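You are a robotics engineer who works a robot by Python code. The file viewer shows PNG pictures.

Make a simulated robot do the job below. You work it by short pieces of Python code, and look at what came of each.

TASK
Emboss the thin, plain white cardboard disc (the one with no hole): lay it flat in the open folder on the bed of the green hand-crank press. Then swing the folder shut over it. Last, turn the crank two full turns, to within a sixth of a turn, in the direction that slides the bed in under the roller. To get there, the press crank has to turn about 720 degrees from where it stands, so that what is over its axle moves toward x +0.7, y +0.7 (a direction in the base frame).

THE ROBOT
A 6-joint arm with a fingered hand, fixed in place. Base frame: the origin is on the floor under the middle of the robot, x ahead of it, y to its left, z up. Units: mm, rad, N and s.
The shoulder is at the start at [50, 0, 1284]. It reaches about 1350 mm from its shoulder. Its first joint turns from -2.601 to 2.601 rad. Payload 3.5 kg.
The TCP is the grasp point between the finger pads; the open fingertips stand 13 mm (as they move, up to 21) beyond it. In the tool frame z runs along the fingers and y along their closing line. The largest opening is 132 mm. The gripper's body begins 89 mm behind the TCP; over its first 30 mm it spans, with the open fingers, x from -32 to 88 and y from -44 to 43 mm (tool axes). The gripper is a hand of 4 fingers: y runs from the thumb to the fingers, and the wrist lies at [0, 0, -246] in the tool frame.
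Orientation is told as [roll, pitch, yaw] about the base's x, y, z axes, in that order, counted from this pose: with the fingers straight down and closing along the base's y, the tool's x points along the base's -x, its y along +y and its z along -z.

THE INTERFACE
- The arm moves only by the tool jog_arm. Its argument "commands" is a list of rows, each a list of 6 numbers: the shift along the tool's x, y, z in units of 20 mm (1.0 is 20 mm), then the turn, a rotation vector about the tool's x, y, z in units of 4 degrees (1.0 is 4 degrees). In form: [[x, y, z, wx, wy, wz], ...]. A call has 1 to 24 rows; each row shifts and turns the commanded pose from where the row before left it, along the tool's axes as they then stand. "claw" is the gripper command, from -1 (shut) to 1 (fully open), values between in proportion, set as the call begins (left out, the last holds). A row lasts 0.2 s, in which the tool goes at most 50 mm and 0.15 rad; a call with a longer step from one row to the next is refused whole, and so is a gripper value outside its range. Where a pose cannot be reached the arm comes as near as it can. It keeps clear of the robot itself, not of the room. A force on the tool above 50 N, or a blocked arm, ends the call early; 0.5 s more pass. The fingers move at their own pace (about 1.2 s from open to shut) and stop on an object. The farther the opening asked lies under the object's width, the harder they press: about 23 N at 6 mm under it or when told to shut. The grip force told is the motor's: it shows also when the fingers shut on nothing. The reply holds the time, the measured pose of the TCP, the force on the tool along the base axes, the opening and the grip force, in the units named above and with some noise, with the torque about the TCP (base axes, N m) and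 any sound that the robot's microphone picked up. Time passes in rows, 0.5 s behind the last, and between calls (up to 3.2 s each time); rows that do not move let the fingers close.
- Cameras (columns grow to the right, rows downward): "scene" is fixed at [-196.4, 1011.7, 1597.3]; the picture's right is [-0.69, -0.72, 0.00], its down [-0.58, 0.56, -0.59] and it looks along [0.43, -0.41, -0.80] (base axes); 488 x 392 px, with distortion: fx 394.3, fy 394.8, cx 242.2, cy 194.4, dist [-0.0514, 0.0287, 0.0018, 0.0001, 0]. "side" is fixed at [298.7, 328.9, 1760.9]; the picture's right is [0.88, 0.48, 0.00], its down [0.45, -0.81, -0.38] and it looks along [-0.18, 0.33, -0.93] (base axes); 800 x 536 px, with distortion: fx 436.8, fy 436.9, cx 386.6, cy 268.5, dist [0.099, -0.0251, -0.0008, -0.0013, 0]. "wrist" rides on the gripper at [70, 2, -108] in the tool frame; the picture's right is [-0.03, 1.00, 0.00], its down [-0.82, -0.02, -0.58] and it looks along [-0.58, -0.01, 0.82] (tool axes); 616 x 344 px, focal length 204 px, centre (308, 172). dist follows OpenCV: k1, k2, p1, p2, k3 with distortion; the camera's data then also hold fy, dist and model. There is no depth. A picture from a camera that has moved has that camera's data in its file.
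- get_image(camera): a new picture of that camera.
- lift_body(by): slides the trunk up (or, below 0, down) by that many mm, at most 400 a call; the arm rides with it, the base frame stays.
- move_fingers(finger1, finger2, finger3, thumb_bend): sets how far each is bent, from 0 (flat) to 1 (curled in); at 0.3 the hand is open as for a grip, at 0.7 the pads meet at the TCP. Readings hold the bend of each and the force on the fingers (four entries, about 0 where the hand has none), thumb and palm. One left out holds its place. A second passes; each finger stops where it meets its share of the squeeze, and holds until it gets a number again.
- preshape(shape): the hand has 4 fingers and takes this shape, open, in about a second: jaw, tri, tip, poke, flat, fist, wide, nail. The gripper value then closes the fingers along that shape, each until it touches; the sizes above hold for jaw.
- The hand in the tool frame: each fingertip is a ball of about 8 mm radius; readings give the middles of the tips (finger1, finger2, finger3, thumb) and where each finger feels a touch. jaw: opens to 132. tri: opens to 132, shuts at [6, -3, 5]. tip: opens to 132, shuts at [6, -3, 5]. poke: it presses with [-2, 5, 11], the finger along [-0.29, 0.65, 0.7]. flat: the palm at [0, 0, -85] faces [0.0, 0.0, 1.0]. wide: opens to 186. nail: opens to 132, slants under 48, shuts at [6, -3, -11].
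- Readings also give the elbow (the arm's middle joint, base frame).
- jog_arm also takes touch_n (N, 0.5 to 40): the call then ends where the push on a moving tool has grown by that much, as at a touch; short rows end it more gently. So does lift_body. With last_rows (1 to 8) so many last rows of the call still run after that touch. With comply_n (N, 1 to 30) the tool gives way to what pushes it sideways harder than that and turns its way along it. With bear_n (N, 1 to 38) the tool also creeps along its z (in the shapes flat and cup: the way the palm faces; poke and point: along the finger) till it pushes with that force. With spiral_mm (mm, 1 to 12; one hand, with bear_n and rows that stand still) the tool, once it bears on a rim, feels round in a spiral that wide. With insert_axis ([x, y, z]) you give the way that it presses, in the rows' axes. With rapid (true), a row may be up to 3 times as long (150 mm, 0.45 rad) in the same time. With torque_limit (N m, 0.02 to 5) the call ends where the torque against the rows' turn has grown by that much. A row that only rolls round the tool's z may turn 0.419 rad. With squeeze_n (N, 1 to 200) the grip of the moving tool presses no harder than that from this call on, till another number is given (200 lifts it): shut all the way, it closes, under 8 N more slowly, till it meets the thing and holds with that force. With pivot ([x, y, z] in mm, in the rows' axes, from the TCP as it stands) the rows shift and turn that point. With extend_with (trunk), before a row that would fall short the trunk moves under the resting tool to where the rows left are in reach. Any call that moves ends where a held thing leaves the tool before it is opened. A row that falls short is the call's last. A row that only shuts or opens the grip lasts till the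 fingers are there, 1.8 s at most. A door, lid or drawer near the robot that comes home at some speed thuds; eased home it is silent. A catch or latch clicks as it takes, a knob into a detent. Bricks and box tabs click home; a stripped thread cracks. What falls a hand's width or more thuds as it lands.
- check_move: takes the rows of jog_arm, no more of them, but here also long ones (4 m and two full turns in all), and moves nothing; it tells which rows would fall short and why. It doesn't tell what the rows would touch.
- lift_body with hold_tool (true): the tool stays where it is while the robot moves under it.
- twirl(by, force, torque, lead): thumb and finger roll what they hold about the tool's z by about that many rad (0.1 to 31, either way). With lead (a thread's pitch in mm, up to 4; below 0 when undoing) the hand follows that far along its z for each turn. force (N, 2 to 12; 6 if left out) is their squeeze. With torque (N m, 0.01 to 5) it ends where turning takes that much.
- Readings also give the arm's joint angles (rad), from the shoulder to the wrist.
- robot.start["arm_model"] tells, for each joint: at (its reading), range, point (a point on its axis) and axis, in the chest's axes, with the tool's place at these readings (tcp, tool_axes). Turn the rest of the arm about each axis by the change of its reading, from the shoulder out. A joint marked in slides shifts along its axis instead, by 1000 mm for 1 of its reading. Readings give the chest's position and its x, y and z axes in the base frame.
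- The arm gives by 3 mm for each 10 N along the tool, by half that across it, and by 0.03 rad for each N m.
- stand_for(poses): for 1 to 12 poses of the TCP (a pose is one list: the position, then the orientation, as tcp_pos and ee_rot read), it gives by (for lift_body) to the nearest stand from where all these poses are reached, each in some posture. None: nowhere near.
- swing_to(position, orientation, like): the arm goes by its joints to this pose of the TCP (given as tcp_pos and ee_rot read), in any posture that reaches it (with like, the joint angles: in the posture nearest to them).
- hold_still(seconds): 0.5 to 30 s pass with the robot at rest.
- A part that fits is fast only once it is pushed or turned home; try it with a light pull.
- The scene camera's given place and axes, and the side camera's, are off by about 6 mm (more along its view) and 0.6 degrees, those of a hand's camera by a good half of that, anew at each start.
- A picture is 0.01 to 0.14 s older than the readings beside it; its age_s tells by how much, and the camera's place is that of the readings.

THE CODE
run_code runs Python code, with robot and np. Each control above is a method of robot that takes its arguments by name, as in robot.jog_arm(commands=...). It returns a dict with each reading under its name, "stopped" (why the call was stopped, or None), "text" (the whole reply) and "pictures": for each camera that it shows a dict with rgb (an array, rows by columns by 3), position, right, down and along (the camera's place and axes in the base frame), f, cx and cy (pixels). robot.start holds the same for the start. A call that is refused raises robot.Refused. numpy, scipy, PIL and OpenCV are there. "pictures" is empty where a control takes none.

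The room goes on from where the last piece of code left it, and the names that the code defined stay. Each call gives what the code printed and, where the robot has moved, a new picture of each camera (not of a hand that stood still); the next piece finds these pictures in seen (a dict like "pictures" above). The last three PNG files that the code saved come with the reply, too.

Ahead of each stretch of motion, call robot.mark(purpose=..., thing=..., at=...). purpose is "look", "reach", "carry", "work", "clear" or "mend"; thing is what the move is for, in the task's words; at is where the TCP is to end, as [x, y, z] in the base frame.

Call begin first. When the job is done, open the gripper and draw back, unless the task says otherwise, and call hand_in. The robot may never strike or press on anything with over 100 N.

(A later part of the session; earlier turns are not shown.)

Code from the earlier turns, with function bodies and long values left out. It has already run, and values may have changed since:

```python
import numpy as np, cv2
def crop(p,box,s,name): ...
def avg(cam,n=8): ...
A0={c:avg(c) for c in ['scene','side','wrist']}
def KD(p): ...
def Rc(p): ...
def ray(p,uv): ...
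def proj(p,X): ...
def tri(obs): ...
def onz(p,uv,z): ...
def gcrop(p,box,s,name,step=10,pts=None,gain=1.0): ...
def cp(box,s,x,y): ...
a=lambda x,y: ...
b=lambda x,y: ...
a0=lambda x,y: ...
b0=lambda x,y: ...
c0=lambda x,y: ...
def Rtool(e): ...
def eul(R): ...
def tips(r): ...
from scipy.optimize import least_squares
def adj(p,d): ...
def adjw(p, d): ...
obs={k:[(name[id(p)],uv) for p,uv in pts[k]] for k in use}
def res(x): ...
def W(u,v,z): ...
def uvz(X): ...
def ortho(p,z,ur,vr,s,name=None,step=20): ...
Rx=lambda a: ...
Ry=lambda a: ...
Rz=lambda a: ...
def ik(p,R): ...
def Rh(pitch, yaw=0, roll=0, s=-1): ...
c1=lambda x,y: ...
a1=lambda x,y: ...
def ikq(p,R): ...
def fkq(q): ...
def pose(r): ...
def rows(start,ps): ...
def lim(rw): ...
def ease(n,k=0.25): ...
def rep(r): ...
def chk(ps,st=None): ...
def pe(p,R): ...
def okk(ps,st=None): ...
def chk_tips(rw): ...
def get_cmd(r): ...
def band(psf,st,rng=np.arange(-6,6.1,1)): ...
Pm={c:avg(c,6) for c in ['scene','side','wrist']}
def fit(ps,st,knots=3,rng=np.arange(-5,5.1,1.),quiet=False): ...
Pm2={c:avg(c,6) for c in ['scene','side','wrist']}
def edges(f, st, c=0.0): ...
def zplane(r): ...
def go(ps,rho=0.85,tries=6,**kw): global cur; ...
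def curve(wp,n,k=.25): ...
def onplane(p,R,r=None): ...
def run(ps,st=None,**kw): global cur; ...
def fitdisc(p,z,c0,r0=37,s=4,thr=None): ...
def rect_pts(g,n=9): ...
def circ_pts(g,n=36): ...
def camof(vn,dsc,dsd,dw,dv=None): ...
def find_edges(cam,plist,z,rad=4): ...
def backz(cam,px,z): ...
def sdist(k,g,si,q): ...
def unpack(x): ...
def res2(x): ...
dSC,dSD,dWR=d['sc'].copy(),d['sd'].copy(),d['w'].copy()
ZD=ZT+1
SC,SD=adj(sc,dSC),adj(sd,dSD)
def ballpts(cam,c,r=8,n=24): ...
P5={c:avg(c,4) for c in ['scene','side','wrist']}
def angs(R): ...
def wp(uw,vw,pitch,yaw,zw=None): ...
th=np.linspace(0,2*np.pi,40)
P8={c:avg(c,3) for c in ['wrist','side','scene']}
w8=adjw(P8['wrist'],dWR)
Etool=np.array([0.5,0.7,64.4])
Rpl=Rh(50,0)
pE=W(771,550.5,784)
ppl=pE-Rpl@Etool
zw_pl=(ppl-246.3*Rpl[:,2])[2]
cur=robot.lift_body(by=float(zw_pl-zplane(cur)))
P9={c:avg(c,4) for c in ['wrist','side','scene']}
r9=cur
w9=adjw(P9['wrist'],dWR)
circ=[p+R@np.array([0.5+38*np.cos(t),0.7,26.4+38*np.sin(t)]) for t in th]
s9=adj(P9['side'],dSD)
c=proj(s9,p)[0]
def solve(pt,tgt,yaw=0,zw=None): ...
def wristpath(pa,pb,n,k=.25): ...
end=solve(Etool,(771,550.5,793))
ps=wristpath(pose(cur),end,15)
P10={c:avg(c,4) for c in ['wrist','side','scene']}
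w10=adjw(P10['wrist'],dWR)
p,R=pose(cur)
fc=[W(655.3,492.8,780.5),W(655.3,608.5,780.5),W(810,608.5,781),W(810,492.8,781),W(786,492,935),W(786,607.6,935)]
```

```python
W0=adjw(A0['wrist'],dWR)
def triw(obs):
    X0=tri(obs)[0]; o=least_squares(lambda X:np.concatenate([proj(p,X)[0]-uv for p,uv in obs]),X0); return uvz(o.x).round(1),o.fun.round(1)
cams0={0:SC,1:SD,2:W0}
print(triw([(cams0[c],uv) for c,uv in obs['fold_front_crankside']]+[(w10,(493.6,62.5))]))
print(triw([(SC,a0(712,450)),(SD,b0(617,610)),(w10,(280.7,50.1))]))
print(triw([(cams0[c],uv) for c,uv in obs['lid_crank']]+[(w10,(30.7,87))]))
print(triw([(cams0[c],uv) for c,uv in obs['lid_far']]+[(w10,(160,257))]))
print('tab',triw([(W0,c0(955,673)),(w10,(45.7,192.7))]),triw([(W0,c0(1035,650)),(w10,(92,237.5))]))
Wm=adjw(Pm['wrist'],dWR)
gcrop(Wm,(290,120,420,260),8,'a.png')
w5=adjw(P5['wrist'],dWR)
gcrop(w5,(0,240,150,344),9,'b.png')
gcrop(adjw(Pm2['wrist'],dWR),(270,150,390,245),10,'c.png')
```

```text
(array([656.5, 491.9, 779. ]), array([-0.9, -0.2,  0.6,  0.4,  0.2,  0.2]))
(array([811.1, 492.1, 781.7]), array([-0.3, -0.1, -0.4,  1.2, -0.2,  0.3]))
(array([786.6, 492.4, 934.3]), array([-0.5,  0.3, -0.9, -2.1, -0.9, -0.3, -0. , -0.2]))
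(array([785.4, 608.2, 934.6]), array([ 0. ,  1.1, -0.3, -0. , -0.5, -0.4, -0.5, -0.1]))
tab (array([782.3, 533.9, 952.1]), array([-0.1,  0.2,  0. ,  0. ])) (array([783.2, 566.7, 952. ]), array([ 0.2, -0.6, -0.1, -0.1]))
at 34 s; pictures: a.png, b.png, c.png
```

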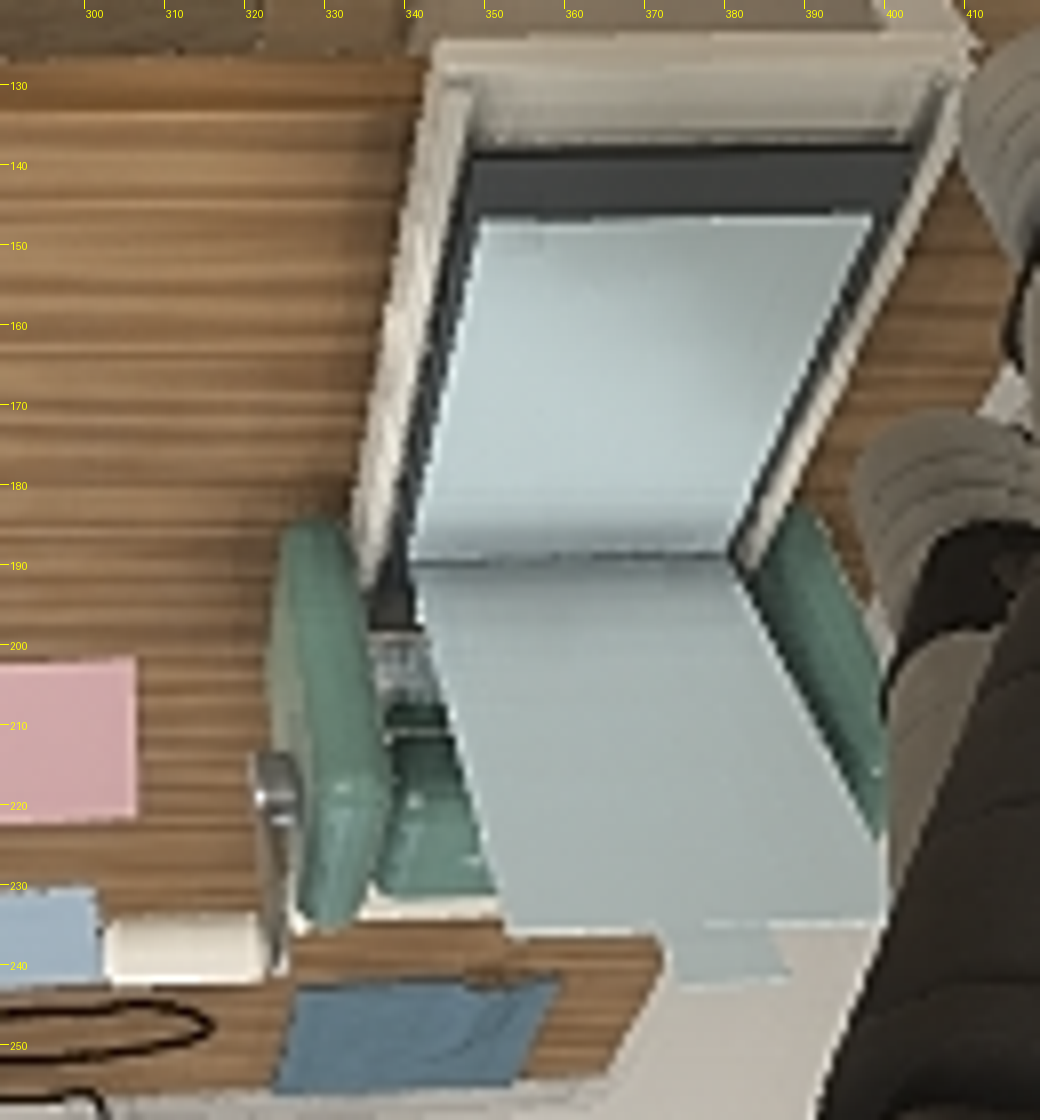

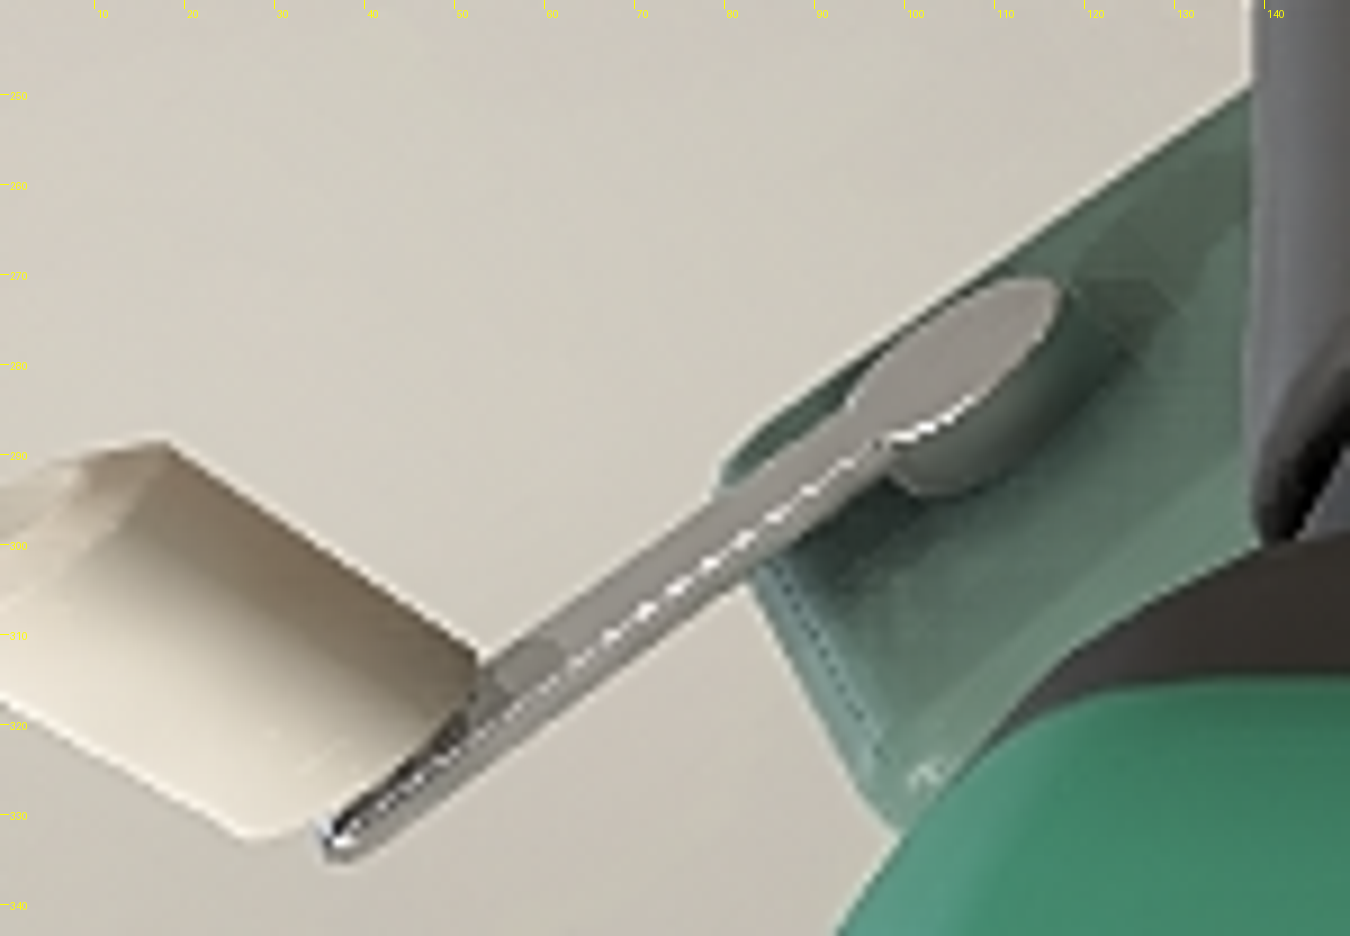

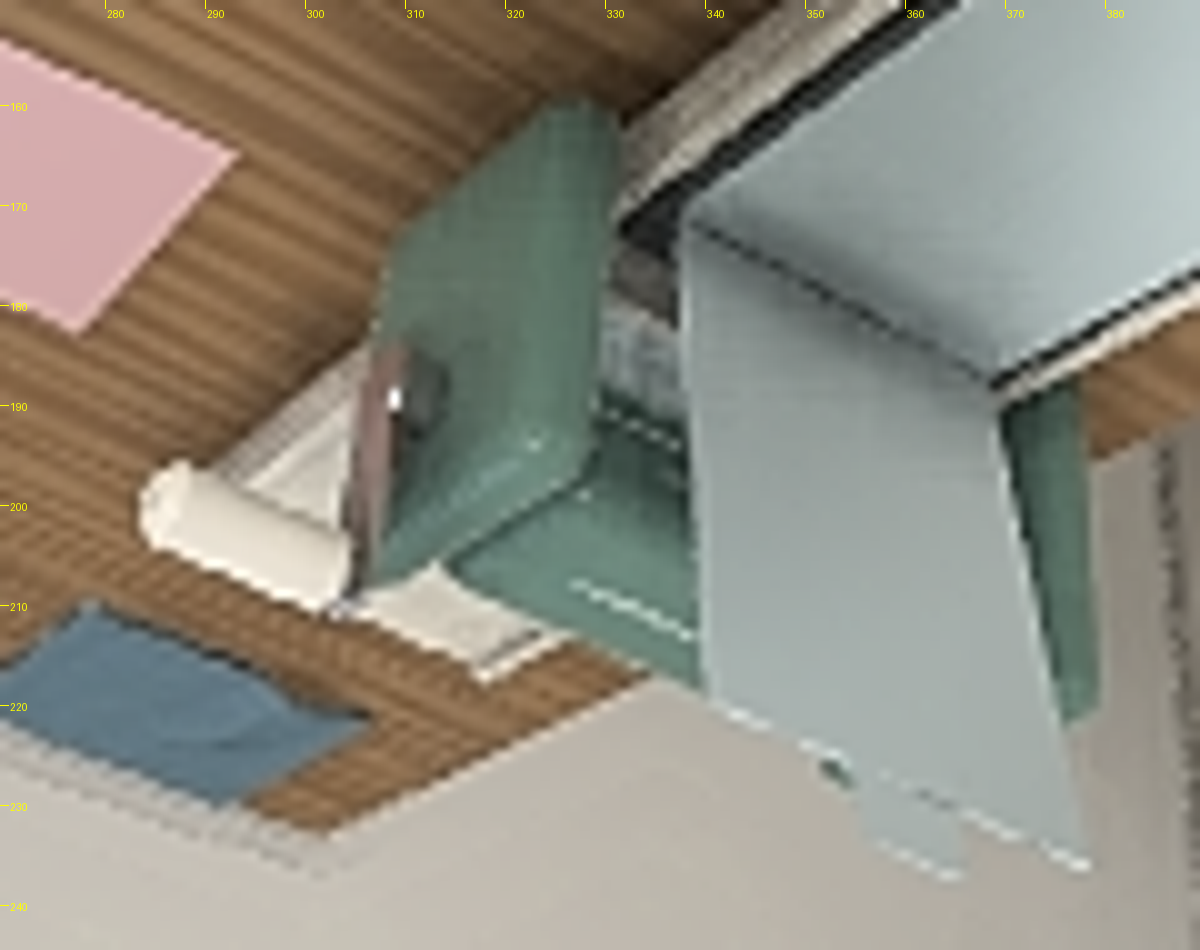

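```python
e0=uvz(pose(cur)[0]+pose(cur)[1]@Etool); e1=np.array([770,550,781.])
ps=[solve(Etool,e0+(e1-e0)*s) for s in (.45,.85,1)]
robot.mark(purpose="carry",thing="white cardboard disc",at=[float(x) for x in ps[-1][0]])
ok=go(ps); rep(cur); p,R=pose(cur); Enow=uvz(p+R@Etool); print('E',Enow,angs(R))
gcrop(adjw(robot.get_image(camera='wrist')['pictures']['wrist'],dWR),(250,60,400,220),6,'a.png')
if ok and Enow[2]<785:
    cur=robot.jog_arm(commands=[[0,0,0,0,0,0]]*2,claw=14/66-1); rep(cur)
```

```text
call: max step 4.5 mm 0.023 rad, 3 rows e0 [-2.6 -1.5  0.1] | short at None | stopped None | F [-0.6 -0.1  0.4]
t 35.0 stopped: None | uvz [729.3 550.6 833.2] z-axis [ 0.641  0.    -0.767] x-axis [ 0.004 -1.     0.003] | F uvz [-0.6 -0.1  0.4] open 0.0 grip 11.5 ff [9.4, 11.5, 11.4, 0.1, 9.5, 0.0]
 tips tool [[18.3, 6.9, 3.9], [-17.8, 6.5, 5.1], [-18.7, -6.1, 5.6], [18.1, -5.7, 5.3]] 
 tips uvz [[726.6, 532.2, 825.8], [727.5, 568.3, 825.1], [737.5, 569.3, 832.8], [737.2, 532.5, 832.8]] bend [0.71, 0.71, 0.71, 0.71]
  touch: [[18.4, 0.9, 3.6], [-18.1, 1.4, 5.4], [-19.6, -0.7, 5.0], [17.7, 0.4, 4.8]]
E [770.0652 550.0588 783.3315] (np.float64(50.12182885547209), np.float64(-0.012304411146522448))
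t 36.6 stopped: None | uvz [729.3 550.4 833.3] z-axis [ 0.641  0.    -0.767] x-axis [ 0.004 -1.     0.003] | F uvz [ 0.6 -0.6 -0.4] open 13.4 grip 0.1 ff [0.1, 0.0, 0.0, 0.1, 0.1, 0.0]
 tips tool [[18.0, 15.2, 5.1], [-17.5, 14.7, 5.1], [-17.5, -15.3, 4.7], [17.6, -14.8, 4.9]] 
 tips uvz [[721.0, 532.3, 819.7], [721.2, 567.8, 819.9], [744.0, 568.0, 839.5], [743.9, 532.9, 839.1]] bend [0.66, 0.66, 0.66, 0.66]
at 37 s; pictures: scene, wrist, side, a.png
```

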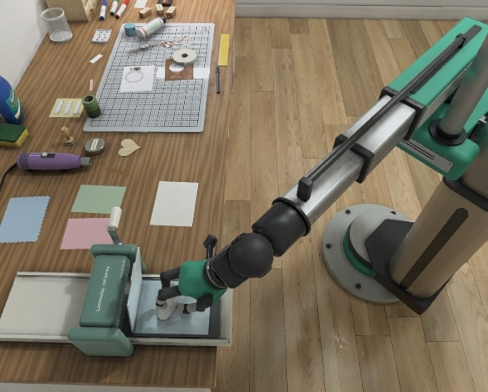

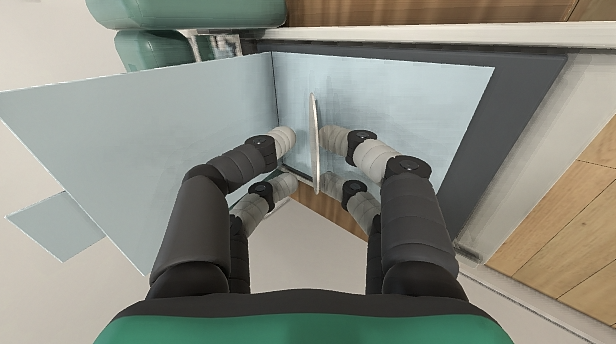

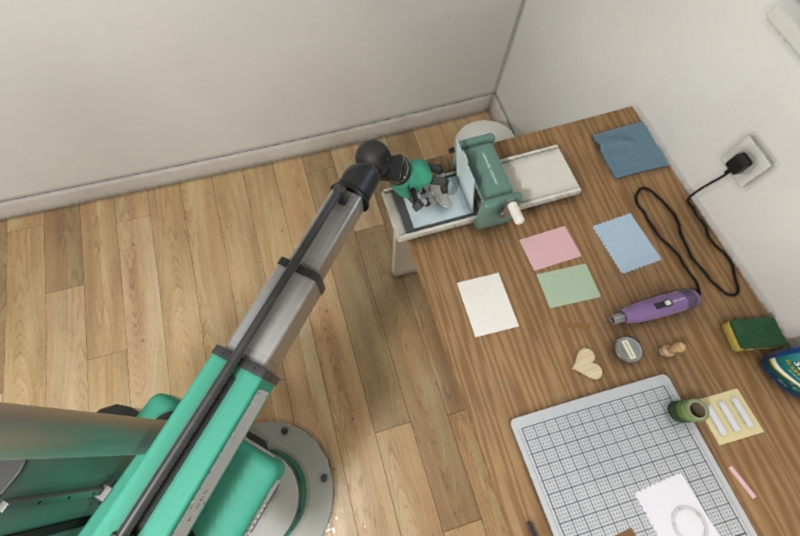

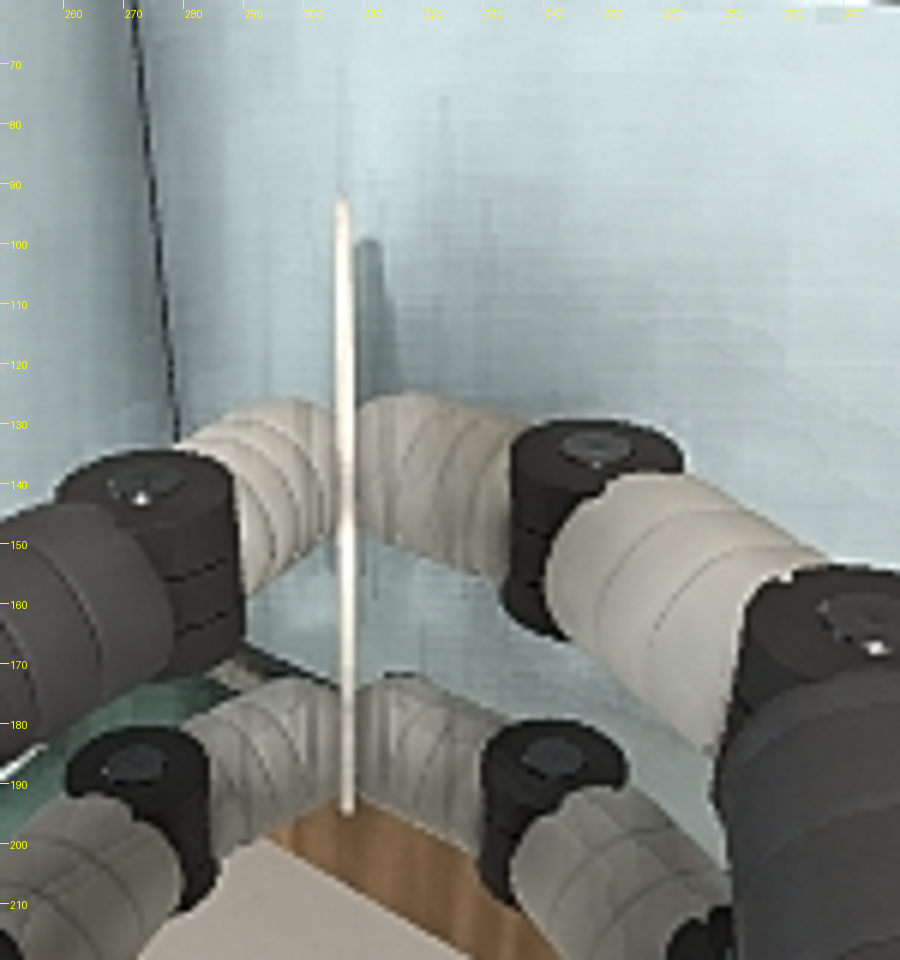

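```python
Ec=np.array([767,780.]); low=np.array([0,15,5.])
pol=[(65,41),(71,40),(74.5,36),(75.5,29),(76.5,22),(77.5,15.5),(80,12),(87,11),(96,11),(101,12)]
ps=[solve(low,(Ec[0]-D*np.cos(np.radians(a_)),550,Ec[1]+D*np.sin(np.radians(a_)))) for D,a_ in pol]
print([round(angs(R)[0],1) for p,R in ps],lim(rows(pose(cur),ps)))
robot.mark(purpose="carry",thing="white cardboard disc",at=[float(x) for x in ps[-1][0]])
ok=go(ps); rep(cur)
P11={c:avg(c,4) for c in ['wrist','side','scene']}; r11=cur
ortho(adjw(P11['wrist'],dWR),781,(640,830),(470,630),5,'a.png',10)
ortho(adj(P11['side'],dSD),781,(640,830),(470,630),5,'b.png',10)
```

```text
[np.float64(48.5), np.float64(47.4), np.float64(48.0), np.float64(50.8), np.float64(54.0), np.float64(57.5), np.float64(59.5), np.float64(59.5), np.float64(58.6), np.float64(57.4)] max step 9.4 mm 0.062 rad, 10 rows
  call: max step 9.3 mm 0.061 rad, 10 rows e0 [-1.5 -1.4  2.5] | short at None | stopped None | F [0.1 1.3 0. ]
t 39.4 stopped: None | uvz [676.7 550.3 815.2] z-axis [ 0.535 -0.004 -0.845] x-axis [-0.005 -1.     0.002] | F uvz [0.1 1.3 0. ] open 13.4 grip 0.0 ff [0.0, 0.1, 0.0, 0.1, 0.1, 0.0]
 tips tool [[18.0, 15.2, 5.1], [-17.5, 14.7, 5.1], [-17.5, -15.3, 4.7], [17.6, -14.8, 4.9]] 
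 tips uvz [[666.5, 532.3, 802.8], [667.1, 567.8, 803.0], [692.2, 567.7, 819.4], [691.7, 532.6, 819.0]] bend [0.66, 0.66, 0.66, 0.66]
at 39 s; pictures: scene, wrist, side, a.png, b.png
```

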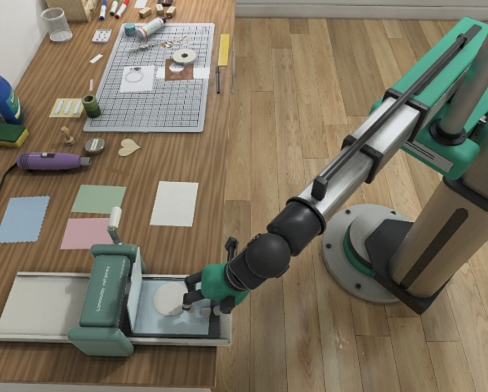

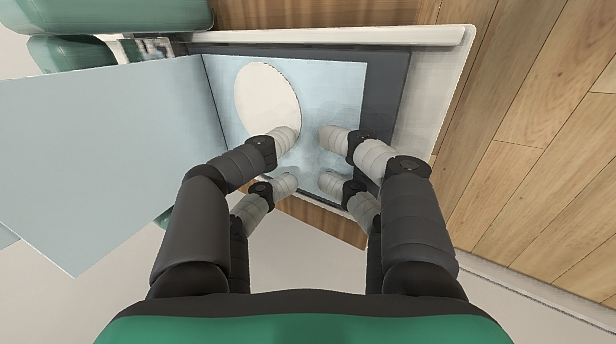

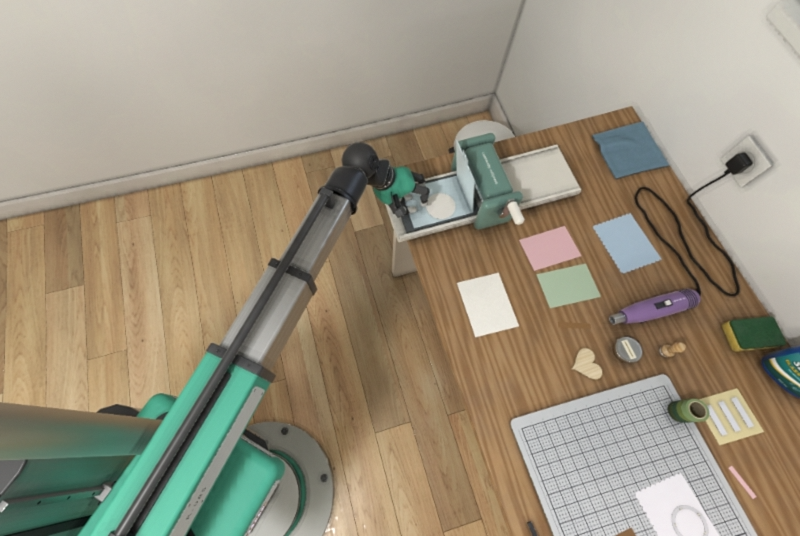

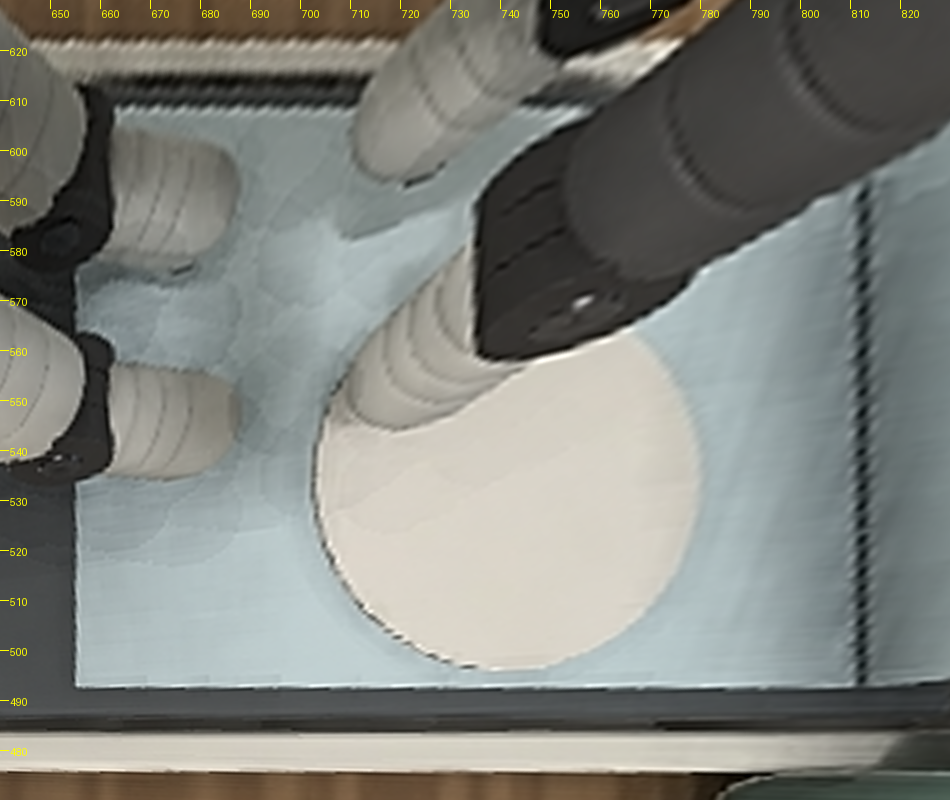

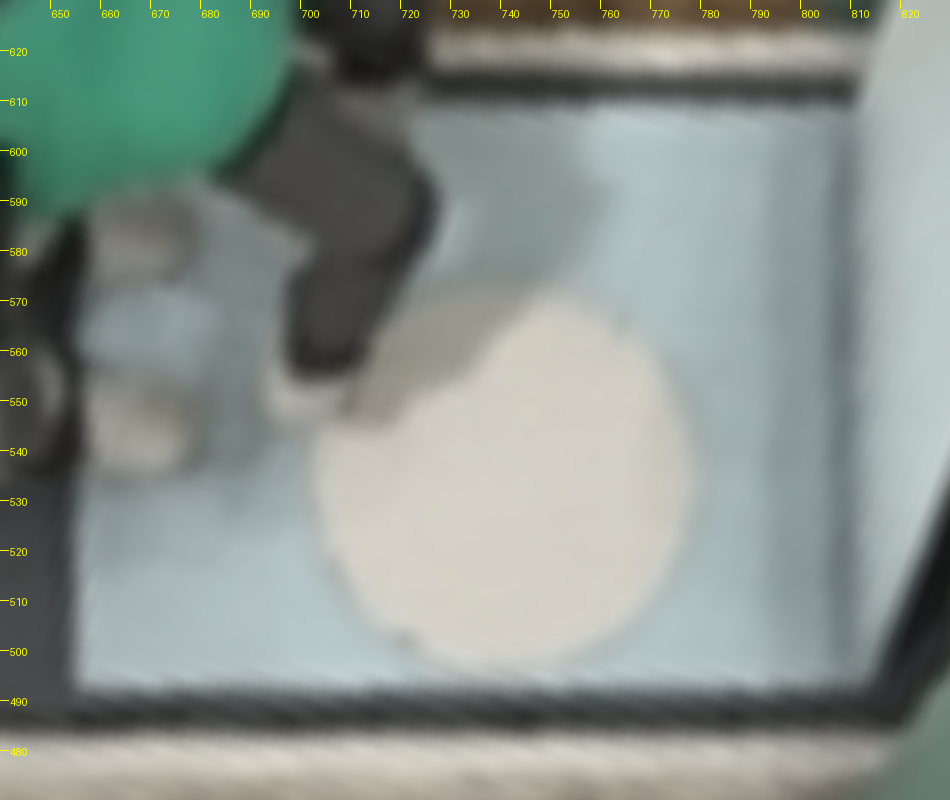

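```python
w11=adjw(P11['wrist'],dWR)
robot.mark(purpose="mend",thing="white cardboard disc",at=[float(x) for x in cur['tcp_pos']])
cur=robot.move_fingers(finger1=0.9,finger2=0.9,finger3=0.55,thumb_bend=0.55); rep(cur)
P12={c:avg(c,3) for c in ['wrist','scene']}; r12=cur
w12=adjw(P12['wrist'],dWR)
gcrop(w12,(130,60,480,320),4,'a.png',pts=np.vstack([ballpts(w12,c) for c in tips(cur)]))
```

```text
t 40.7 stopped: None | uvz [676.7 550.3 815.2] z-axis [ 0.535 -0.004 -0.845] x-axis [-0.005 -1.     0.002] | F uvz [ 0.1 -0.5  0.2] open 12.0 grip 0.0 ff [0.0, 0.1, 0.0, 0.1, 0.0, 0.0]
 tips tool [[18.1, -7.7, -6.9], [-17.9, -7.8, -6.0], [-18.3, -31.6, 5.4], [19.1, -31.1, 4.8]] 
 tips uvz [[679.4, 532.2, 825.2], [680.2, 568.2, 824.4], [706.4, 568.4, 827.5], [705.4, 531.0, 827.8]] bend [0.79, 0.79, 0.56, 0.55]
at 41 s; pictures: scene, wrist, side, a.png
```

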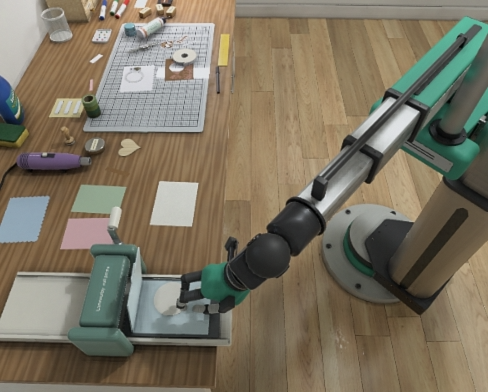

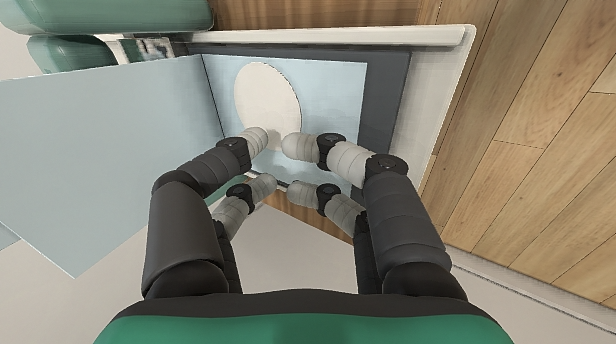

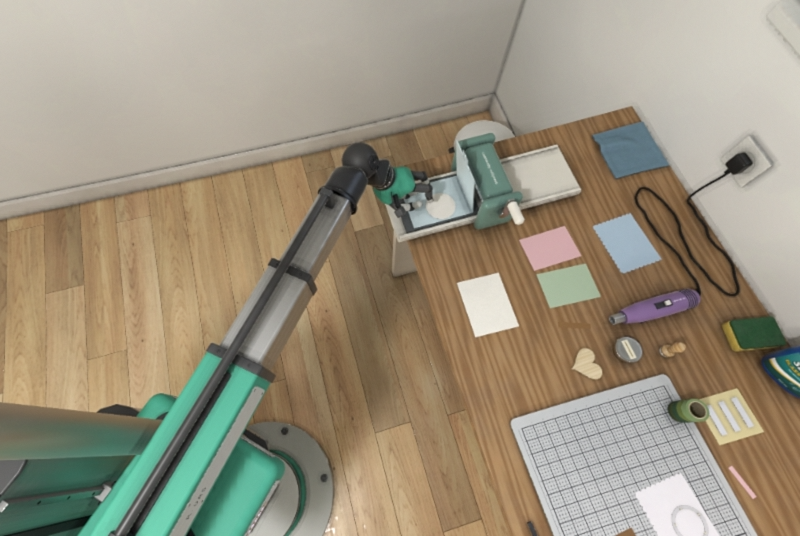

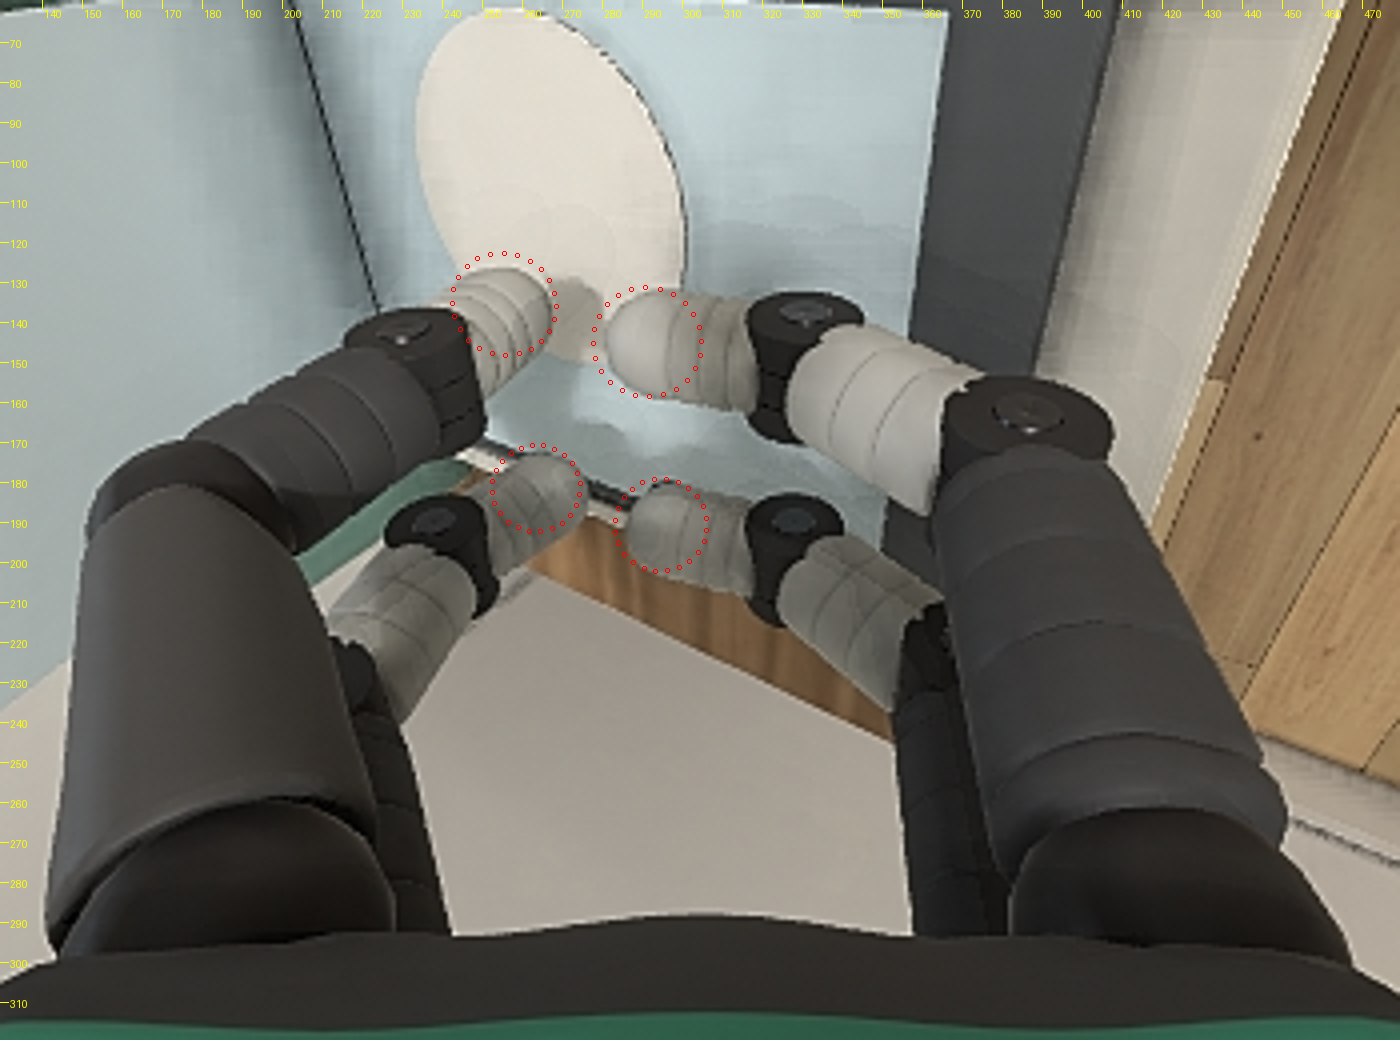

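```python
def toolpt(cam,r,px,xpl):
    p,R=pose(r); o,d_=ray(cam,px); o=R.T@(o-p); d_=R.T@d_; return (o+d_*(xpl-o[0])/d_[0]).round(1)
cp12=lambda x,y:cp((130,60),4,x,y)
for nm,(x_,y_),xp in [('f1 distal',(806,314),27),('f1 mid',(1028,412),28),('f2 distal',(795,522),-9),('th distal',(398,330),27),('f3 distal',(433,521),-9)]:
    q_=toolpt(w12,r12,cp12(x_,y_),xp); t_=np.radians(76); print(nm,q_,'height over pad centre',round((5-q_[2])*np.sin(t_)-(q_[1]+31.3)*np.cos(t_),1))
print('closed')
cp9=lambda x,y:cp((230,50),5,x,y)
for nm,(x_,y_),xp in [('f1 distal',(596,428),27),('f1 mid',(828,570),28),('f2 distal',(562,682),-9),('f3 distal',(213,689),-9)]:
    print(nm,toolpt(w9,r9,cp9(x_,y_),xp))
print(toolpt(w12,r12,cp12(748,330),27),toolpt(w12,r12,cp12(863,322),27))
g=robot.get_image(camera='wrist')['pictures']['wrist']; gcrop(g,(130,60,480,320),3,'a.png')
```

```text
f1 distal [ 27.   14.3 -16.5] height over pad centre 9.8
f1 mid [ 28.   35.1 -42.4] height over pad centre 29.9
f2 distal [ -9.   14.3 -16.1] height over pad centre 9.4
th distal [ 27.  -38.6 -19.2] height over pad centre 25.2
f3 distal [ -9.  -43.2 -14.7] height over pad centre 22.0
closed
f1 distal [ 27.   24.3 -13.3]
f1 mid [ 28.   38.5 -43.3]
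f2 distal [ -9.   23.6 -12.3]
f3 distal [ -9.  -21.3 -12.7]
[ 27.    6.6 -20.8] [ 27.   21.4 -19.1]
at 41 s; pictures: a.png
```

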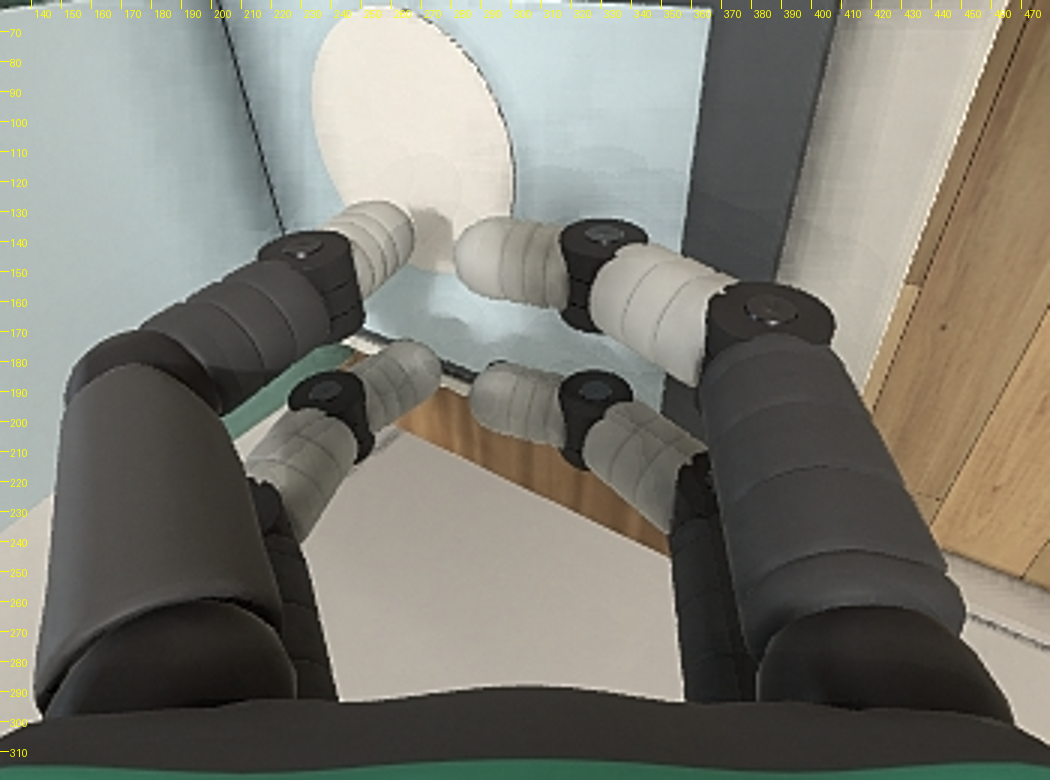

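```python
up=np.array([0,-31.3,5.]); a_=uvz(pose(cur)[0]+pose(cur)[1]@up)
ps=[solve(up,q_) for q_ in curve([a_,(727,539,808),(734,534.5,795),(735,534.3,786)],8)]
print([round(angs(R)[0],1) for p,R in ps],lim(rows(pose(cur),ps)))
robot.mark(purpose="mend",thing="white cardboard disc",at=[float(x) for x in solve(up,(731,550.5,786))[0]])
ok=go(ps); rep(cur)
if ok and 1.5<cur['force'][2]<16:
    st=get_cmd(cur); pn,Rn=onplane(*st)
    ok=run([(pn+W(-4,16.5,0)*s,Rn) for s in (.3,.75,1)],st); rep(cur)
    P13={c:avg(c,3) for c in ['wrist']}
    ortho(adjw(P13['wrist'],dWR),781,(640,830),(470,630),5,'a.png',10)
```

```text
[np.float64(58.0), np.float64(59.7), np.float64(61.7), np.float64(63.9), np.float64(66.7), np.float64(70.1), np.float64(74.1), np.float64(76.1)] max step 7.5 mm 0.070 rad, 8 rows
  call: max step 7.2 mm 0.071 rad, 8 rows e0 [-1.5 -1.2  2.2] | short at None | stopped None | F [-0.6  0.6 15.2]
t 42.8 stopped: None | uvz [703.1 533.  785.1] z-axis [ 0.254  0.01  -0.967] x-axis [ 0.006 -1.    -0.009] | F uvz [-0.6  0.6 15.2] open 11.4 grip 8.0 ff [0.1, 0.0, 14.3, 0.1, 0.1, 0.0]
 tips tool [[18.4, -17.9, -25.2], [-18.2, -18.1, -25.3], [-18.4, -35.1, 4.5], [17.9, -26.2, 0.1]] 
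 tips uvz [[714.2, 514.4, 813.9], [714.1, 551.0, 814.3], [738.1, 551.6, 789.8], [728.6, 515.2, 791.5]] bend [0.9, 0.9, 0.54, 0.43]
  touch: [-, -, [-16.6, -35.2, 13.2], -]
  call: max step 7.6 mm 0.000 rad, 3 rows | short at None | stopped None | F [ 0.3 -1.3  8. ] [0.1, 0.0, 7.4, 0.0, 0.0, 0.0]
t 43.7 stopped: None | uvz [700.  549.3 785.1] z-axis [ 0.251  0.004 -0.968] x-axis [ 0.002 -1.    -0.004] | F uvz [ 0.3 -1.3  8. ] open 8.9 grip 4.0 ff [0.1, 0.0, 7.4, 0.0, 0.0, 0.0]
 tips tool [[17.8, -17.7, -25.8], [-17.5, -19.4, -25.1], [-18.2, -38.0, 4.7], [17.5, -22.8, -1.9]] 
 tips uvz [[710.7, 531.4, 814.4], [712.5, 566.7, 814.3], [738.0, 567.5, 790.2], [721.7, 531.8, 792.6]] bend [0.9, 0.9, 0.52, 0.55]
  touch: [-, -, [-17.5, -37.6, 13.5], -]
at 44 s; pictures: scene, wrist, side, a.png
```

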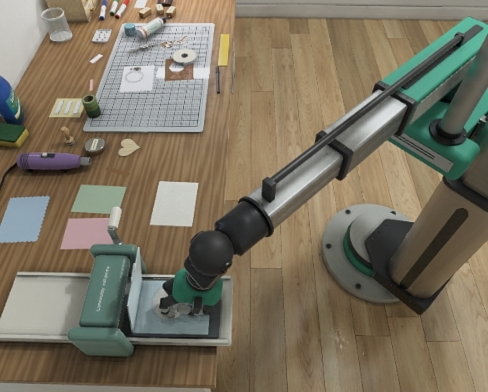

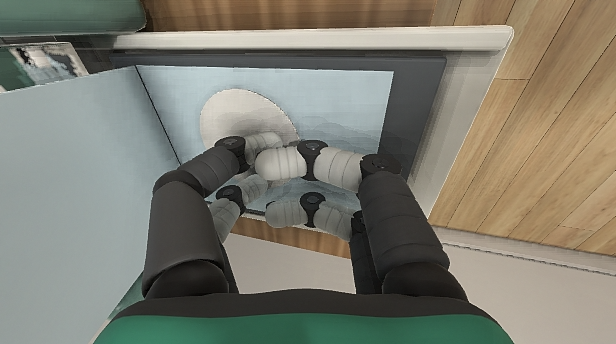

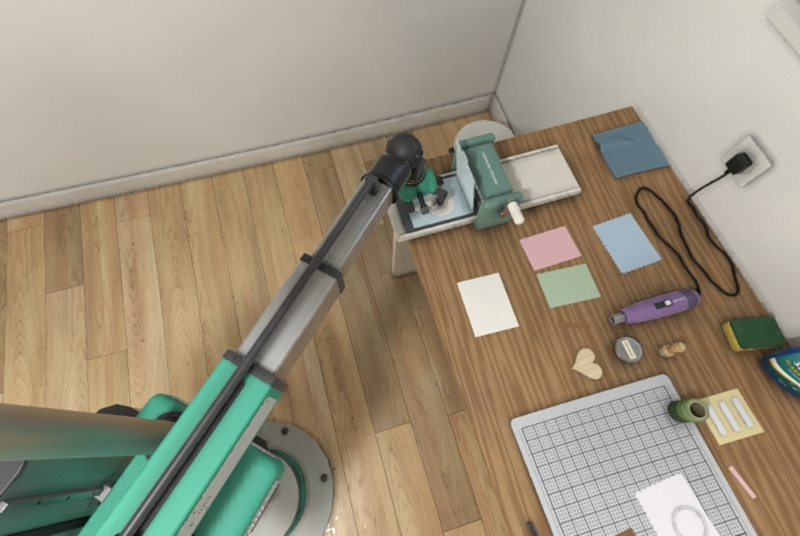

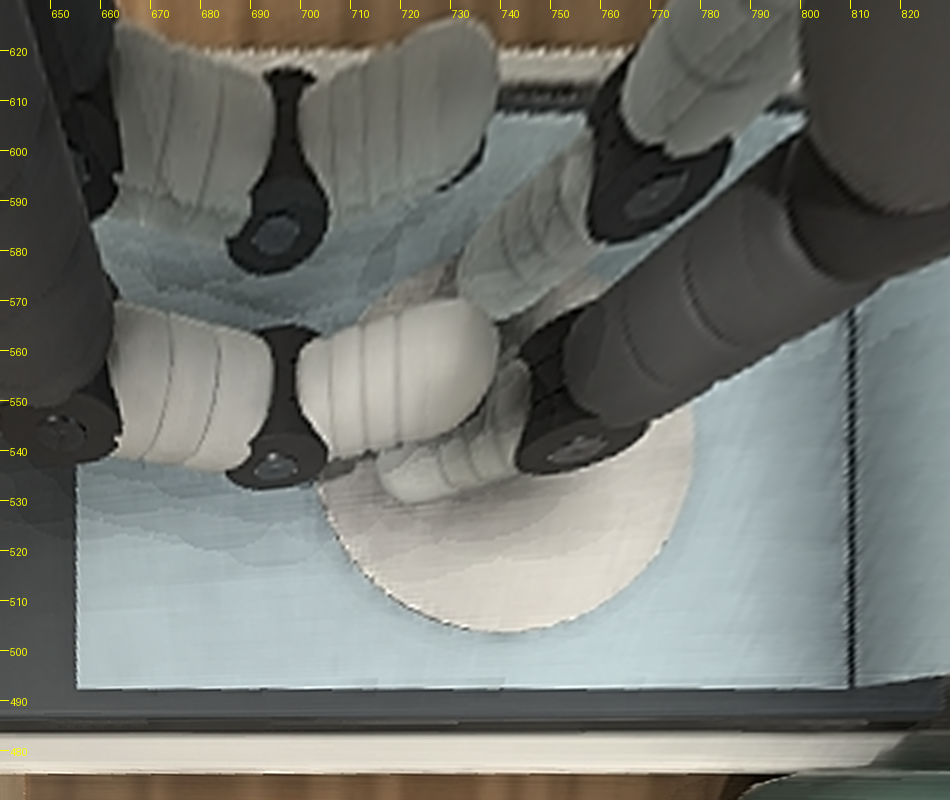

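```python
H=np.array([811,782.]); h=36.
upc=np.array([0,-h,5.5])
def fingerpts(p,R,sg,h=h):
    j=np.array([[h,5.5],[h+9.5,-16],[h+15,-47],[33,-92]]); rad=[8,8.5,9.5,10]; out=[]
    for i in range(3):
        for t in np.linspace(0,1,12):
            q_=j[i]*(1-t)+j[i+1]*t; X=uvz(p+R@np.array([0,sg*q_[0],q_[1]])); out.append((X[0],X[2],rad[i]*(1-t)+rad[i+1]*t))
    return np.array(out)
def lidgap(F,phi,L=172.5):
    d_=np.array([-np.cos(np.radians(phi)),np.sin(np.radians(phi))]); q_=F[:,:2]-H; t=np.clip(q_@d_,0,L)
    return (np.linalg.norm(q_-t[:,None]*d_,axis=1)-F[:,2]-1).min()
def lidrange(p,R):
    ph=np.arange(-2,100,.25); out=[]
    for sg in (-1,1):
        F=fingerpts(p,R,sg); hit=[a_ for a_ in ph if lidgap(F,a_)<0]; out.append((hit[0],hit[-1]) if hit else None)
    return out
def lidpose(phi,rc=159):
    a_=np.radians(phi)+np.arcsin(9/rc); return solve(upc,(H[0]-rc*np.cos(a_),532,H[1]+rc*np.sin(a_)))
for q_ in [(760,532,962),(780,532,967),(793,532,965),(799,532,956),(798,532,946)]:
    p,R=solve(upc,q_); print(q_,round(angs(R)[0],1),'gaps to lid',round(lidgap(fingerpts(p,R,-1),80.7),1),round(lidgap(fingerpts(p,R,1),80.7),1),uvz(p+R@[0,h,5.5]).round(0))
for phi in (80,70,60,50,40,30,20,10,5,0):
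    p,R=lidpose(phi); print(phi,round(angs(R)[0],1),'upper/lower block',lidrange(p,R),uvz(p+R@upc).round(0),uvz(p+R@[0,h,5.5]).round(0),ikq(p,R)[1].round(0))
```

```text
(760, 532, 962) 21.8 gaps to lid 16.1 49.4 [733. 532. 895.]
(780, 532, 967) 20.6 gaps to lid 6.1 27.6 [755. 532. 900.]
(793, 532, 965) 21.1 gaps to lid 7.1 15.6 [767. 532. 898.]
(799, 532, 956) 23.2 gaps to lid 5.0 13.4 [771. 532. 890.]
(798, 532, 946) 25.5 gaps to lid -2.1 18.5 [767. 532. 881.]
80 27.0 upper/lower block [(np.float64(77.0), np.float64(86.25)), (np.float64(40.75), np.float64(66.0))] [792. 532. 940.] [760. 532. 876.] 767.0
70 28.3 upper/lower block [(np.float64(68.5), np.float64(76.25)), (np.float64(33.5), np.float64(52.25))] [765. 532. 934.] [731. 532. 871.] 750.0
60 30.8 upper/lower block [(np.float64(59.5), np.float64(66.25)), (np.float64(27.75), np.float64(40.25))] [739. 532. 924.] [703. 532. 862.] 736.0
50 34.4 upper/lower block [(np.float64(50.0), np.float64(56.5)), (np.float64(21.5), np.float64(29.75))] [716. 532. 909.] [675. 532. 850.] 726.0
40 39.2 upper/lower block [(np.float64(40.0), np.float64(48.0)), (np.float64(15.25), np.float64(21.25))] [695. 532. 891.] [650. 532. 835.] 719.0
30 45.1 upper/lower block [(np.float64(30.0), np.float64(40.0)), None] [678. 532. 869.] [627. 532. 818.] 718.0
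20 52.3 upper/lower block [(np.float64(20.0), np.float64(32.75)), None] [665. 532. 845.] [608. 532. 801.] 722.0
10 61.3 upper/lower block [(np.float64(10.0), np.float64(27.5)), None] [656. 532. 818.] [593. 532. 784.] 736.0
5 66.8 upper/lower block [(np.float64(5.0), np.float64(26.75)), None] [654. 532. 805.] [587. 532. 776.] 747.0
0 73.4 upper/lower block [(np.float64(0.25), np.float64(25.75)), None] [652. 532. 791.] [583. 532. 770.] 763.0
at 44 s; pictures: none, as the robot has not moved
```

```python
st=get_cmd(cur); a_=uvz(st[0]+st[1]@upc); print(a_,angs(st[1]))
way=[(a_[0],a_[1],789),(a_[0],a_[1],795),(a_[0]+1,a_[1]-1,808),(a_[0]+2,a_[1]-3,828),(a_[0]+4,a_[1]-6,852)]
psA=[solve(upc,q_) for q_ in way]
psB=[solve(upc,q_) for q_ in curve([way[-1],(748,537,900),(762,533,950),(778,532,967),(793,532,966),(799,532,956)],10,.15)]
print(lim(rows(st,psA+psB)),[round(min(lidgap(fingerpts(p,R,-1),80.7),lidgap(fingerpts(p,R,1),80.7))) for p,R in psA+psB])
robot.mark(purpose="reach",thing="folder lid",at=[float(x) for x in psB[-1][0]])
ok=run(psA,st)
if ok: ok=go(psB,claw=56/66-1,squeeze_n=200)
rep(cur)
P14={c:avg(c,3) for c in ['wrist','side']}; r14=cur
ortho(adj(P14['side'],dSD),781,(640,830),(470,630),5,'a.png',10)
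gcrop(adjw(P14['wrist'],dWR),(150,60,480,300),4,'b.png')
```

```text
[736.0766 550.3502 786.4027] (np.float64(76.02210862189393), np.float64(-0.17077273413986824))
max step 20.3 mm 0.136 rad, 15 rows [53, 55, 56, 55, 50, 47, 42, 36, 31, 25, 17, 9, 7, 8, 5]
  call: max step 20.3 mm 0.136 rad, 5 rows | short at None | stopped None | F [-0.4  0.1 -0.6] [0.1, 0.0, 0.0, 0.1, 0.0, 0.0]
  call: max step 17.5 mm 0.081 rad, 10 rows e0 [ 1.4  0.9 -0.1] | short at None | stopped None | F [0.4 0.1 0.3]
t 47.6 stopped: None | uvz [778.6 534.4 924.9] z-axis [ 0.92   0.002 -0.393] x-axis [ 0.004 -1.     0.003] | F uvz [0.4 0.1 0.3] open 55.4 grip 0.0 ff [0.0, 0.0, 0.1, 0.1, 0.0, 0.0]
 tips tool [[18.3, 35.7, 5.3], [-18.7, 36.1, 4.8], [-17.4, -35.1, 5.3], [18.0, -35.9, 5.1]] 
 tips uvz [[769.5, 515.9, 890.0], [768.8, 552.9, 889.8], [797.2, 551.9, 955.0], [797.5, 516.5, 956.0]] bend [0.53, 0.53, 0.54, 0.53]
at 48 s; pictures: scene, wrist, side, a.png, b.png
```

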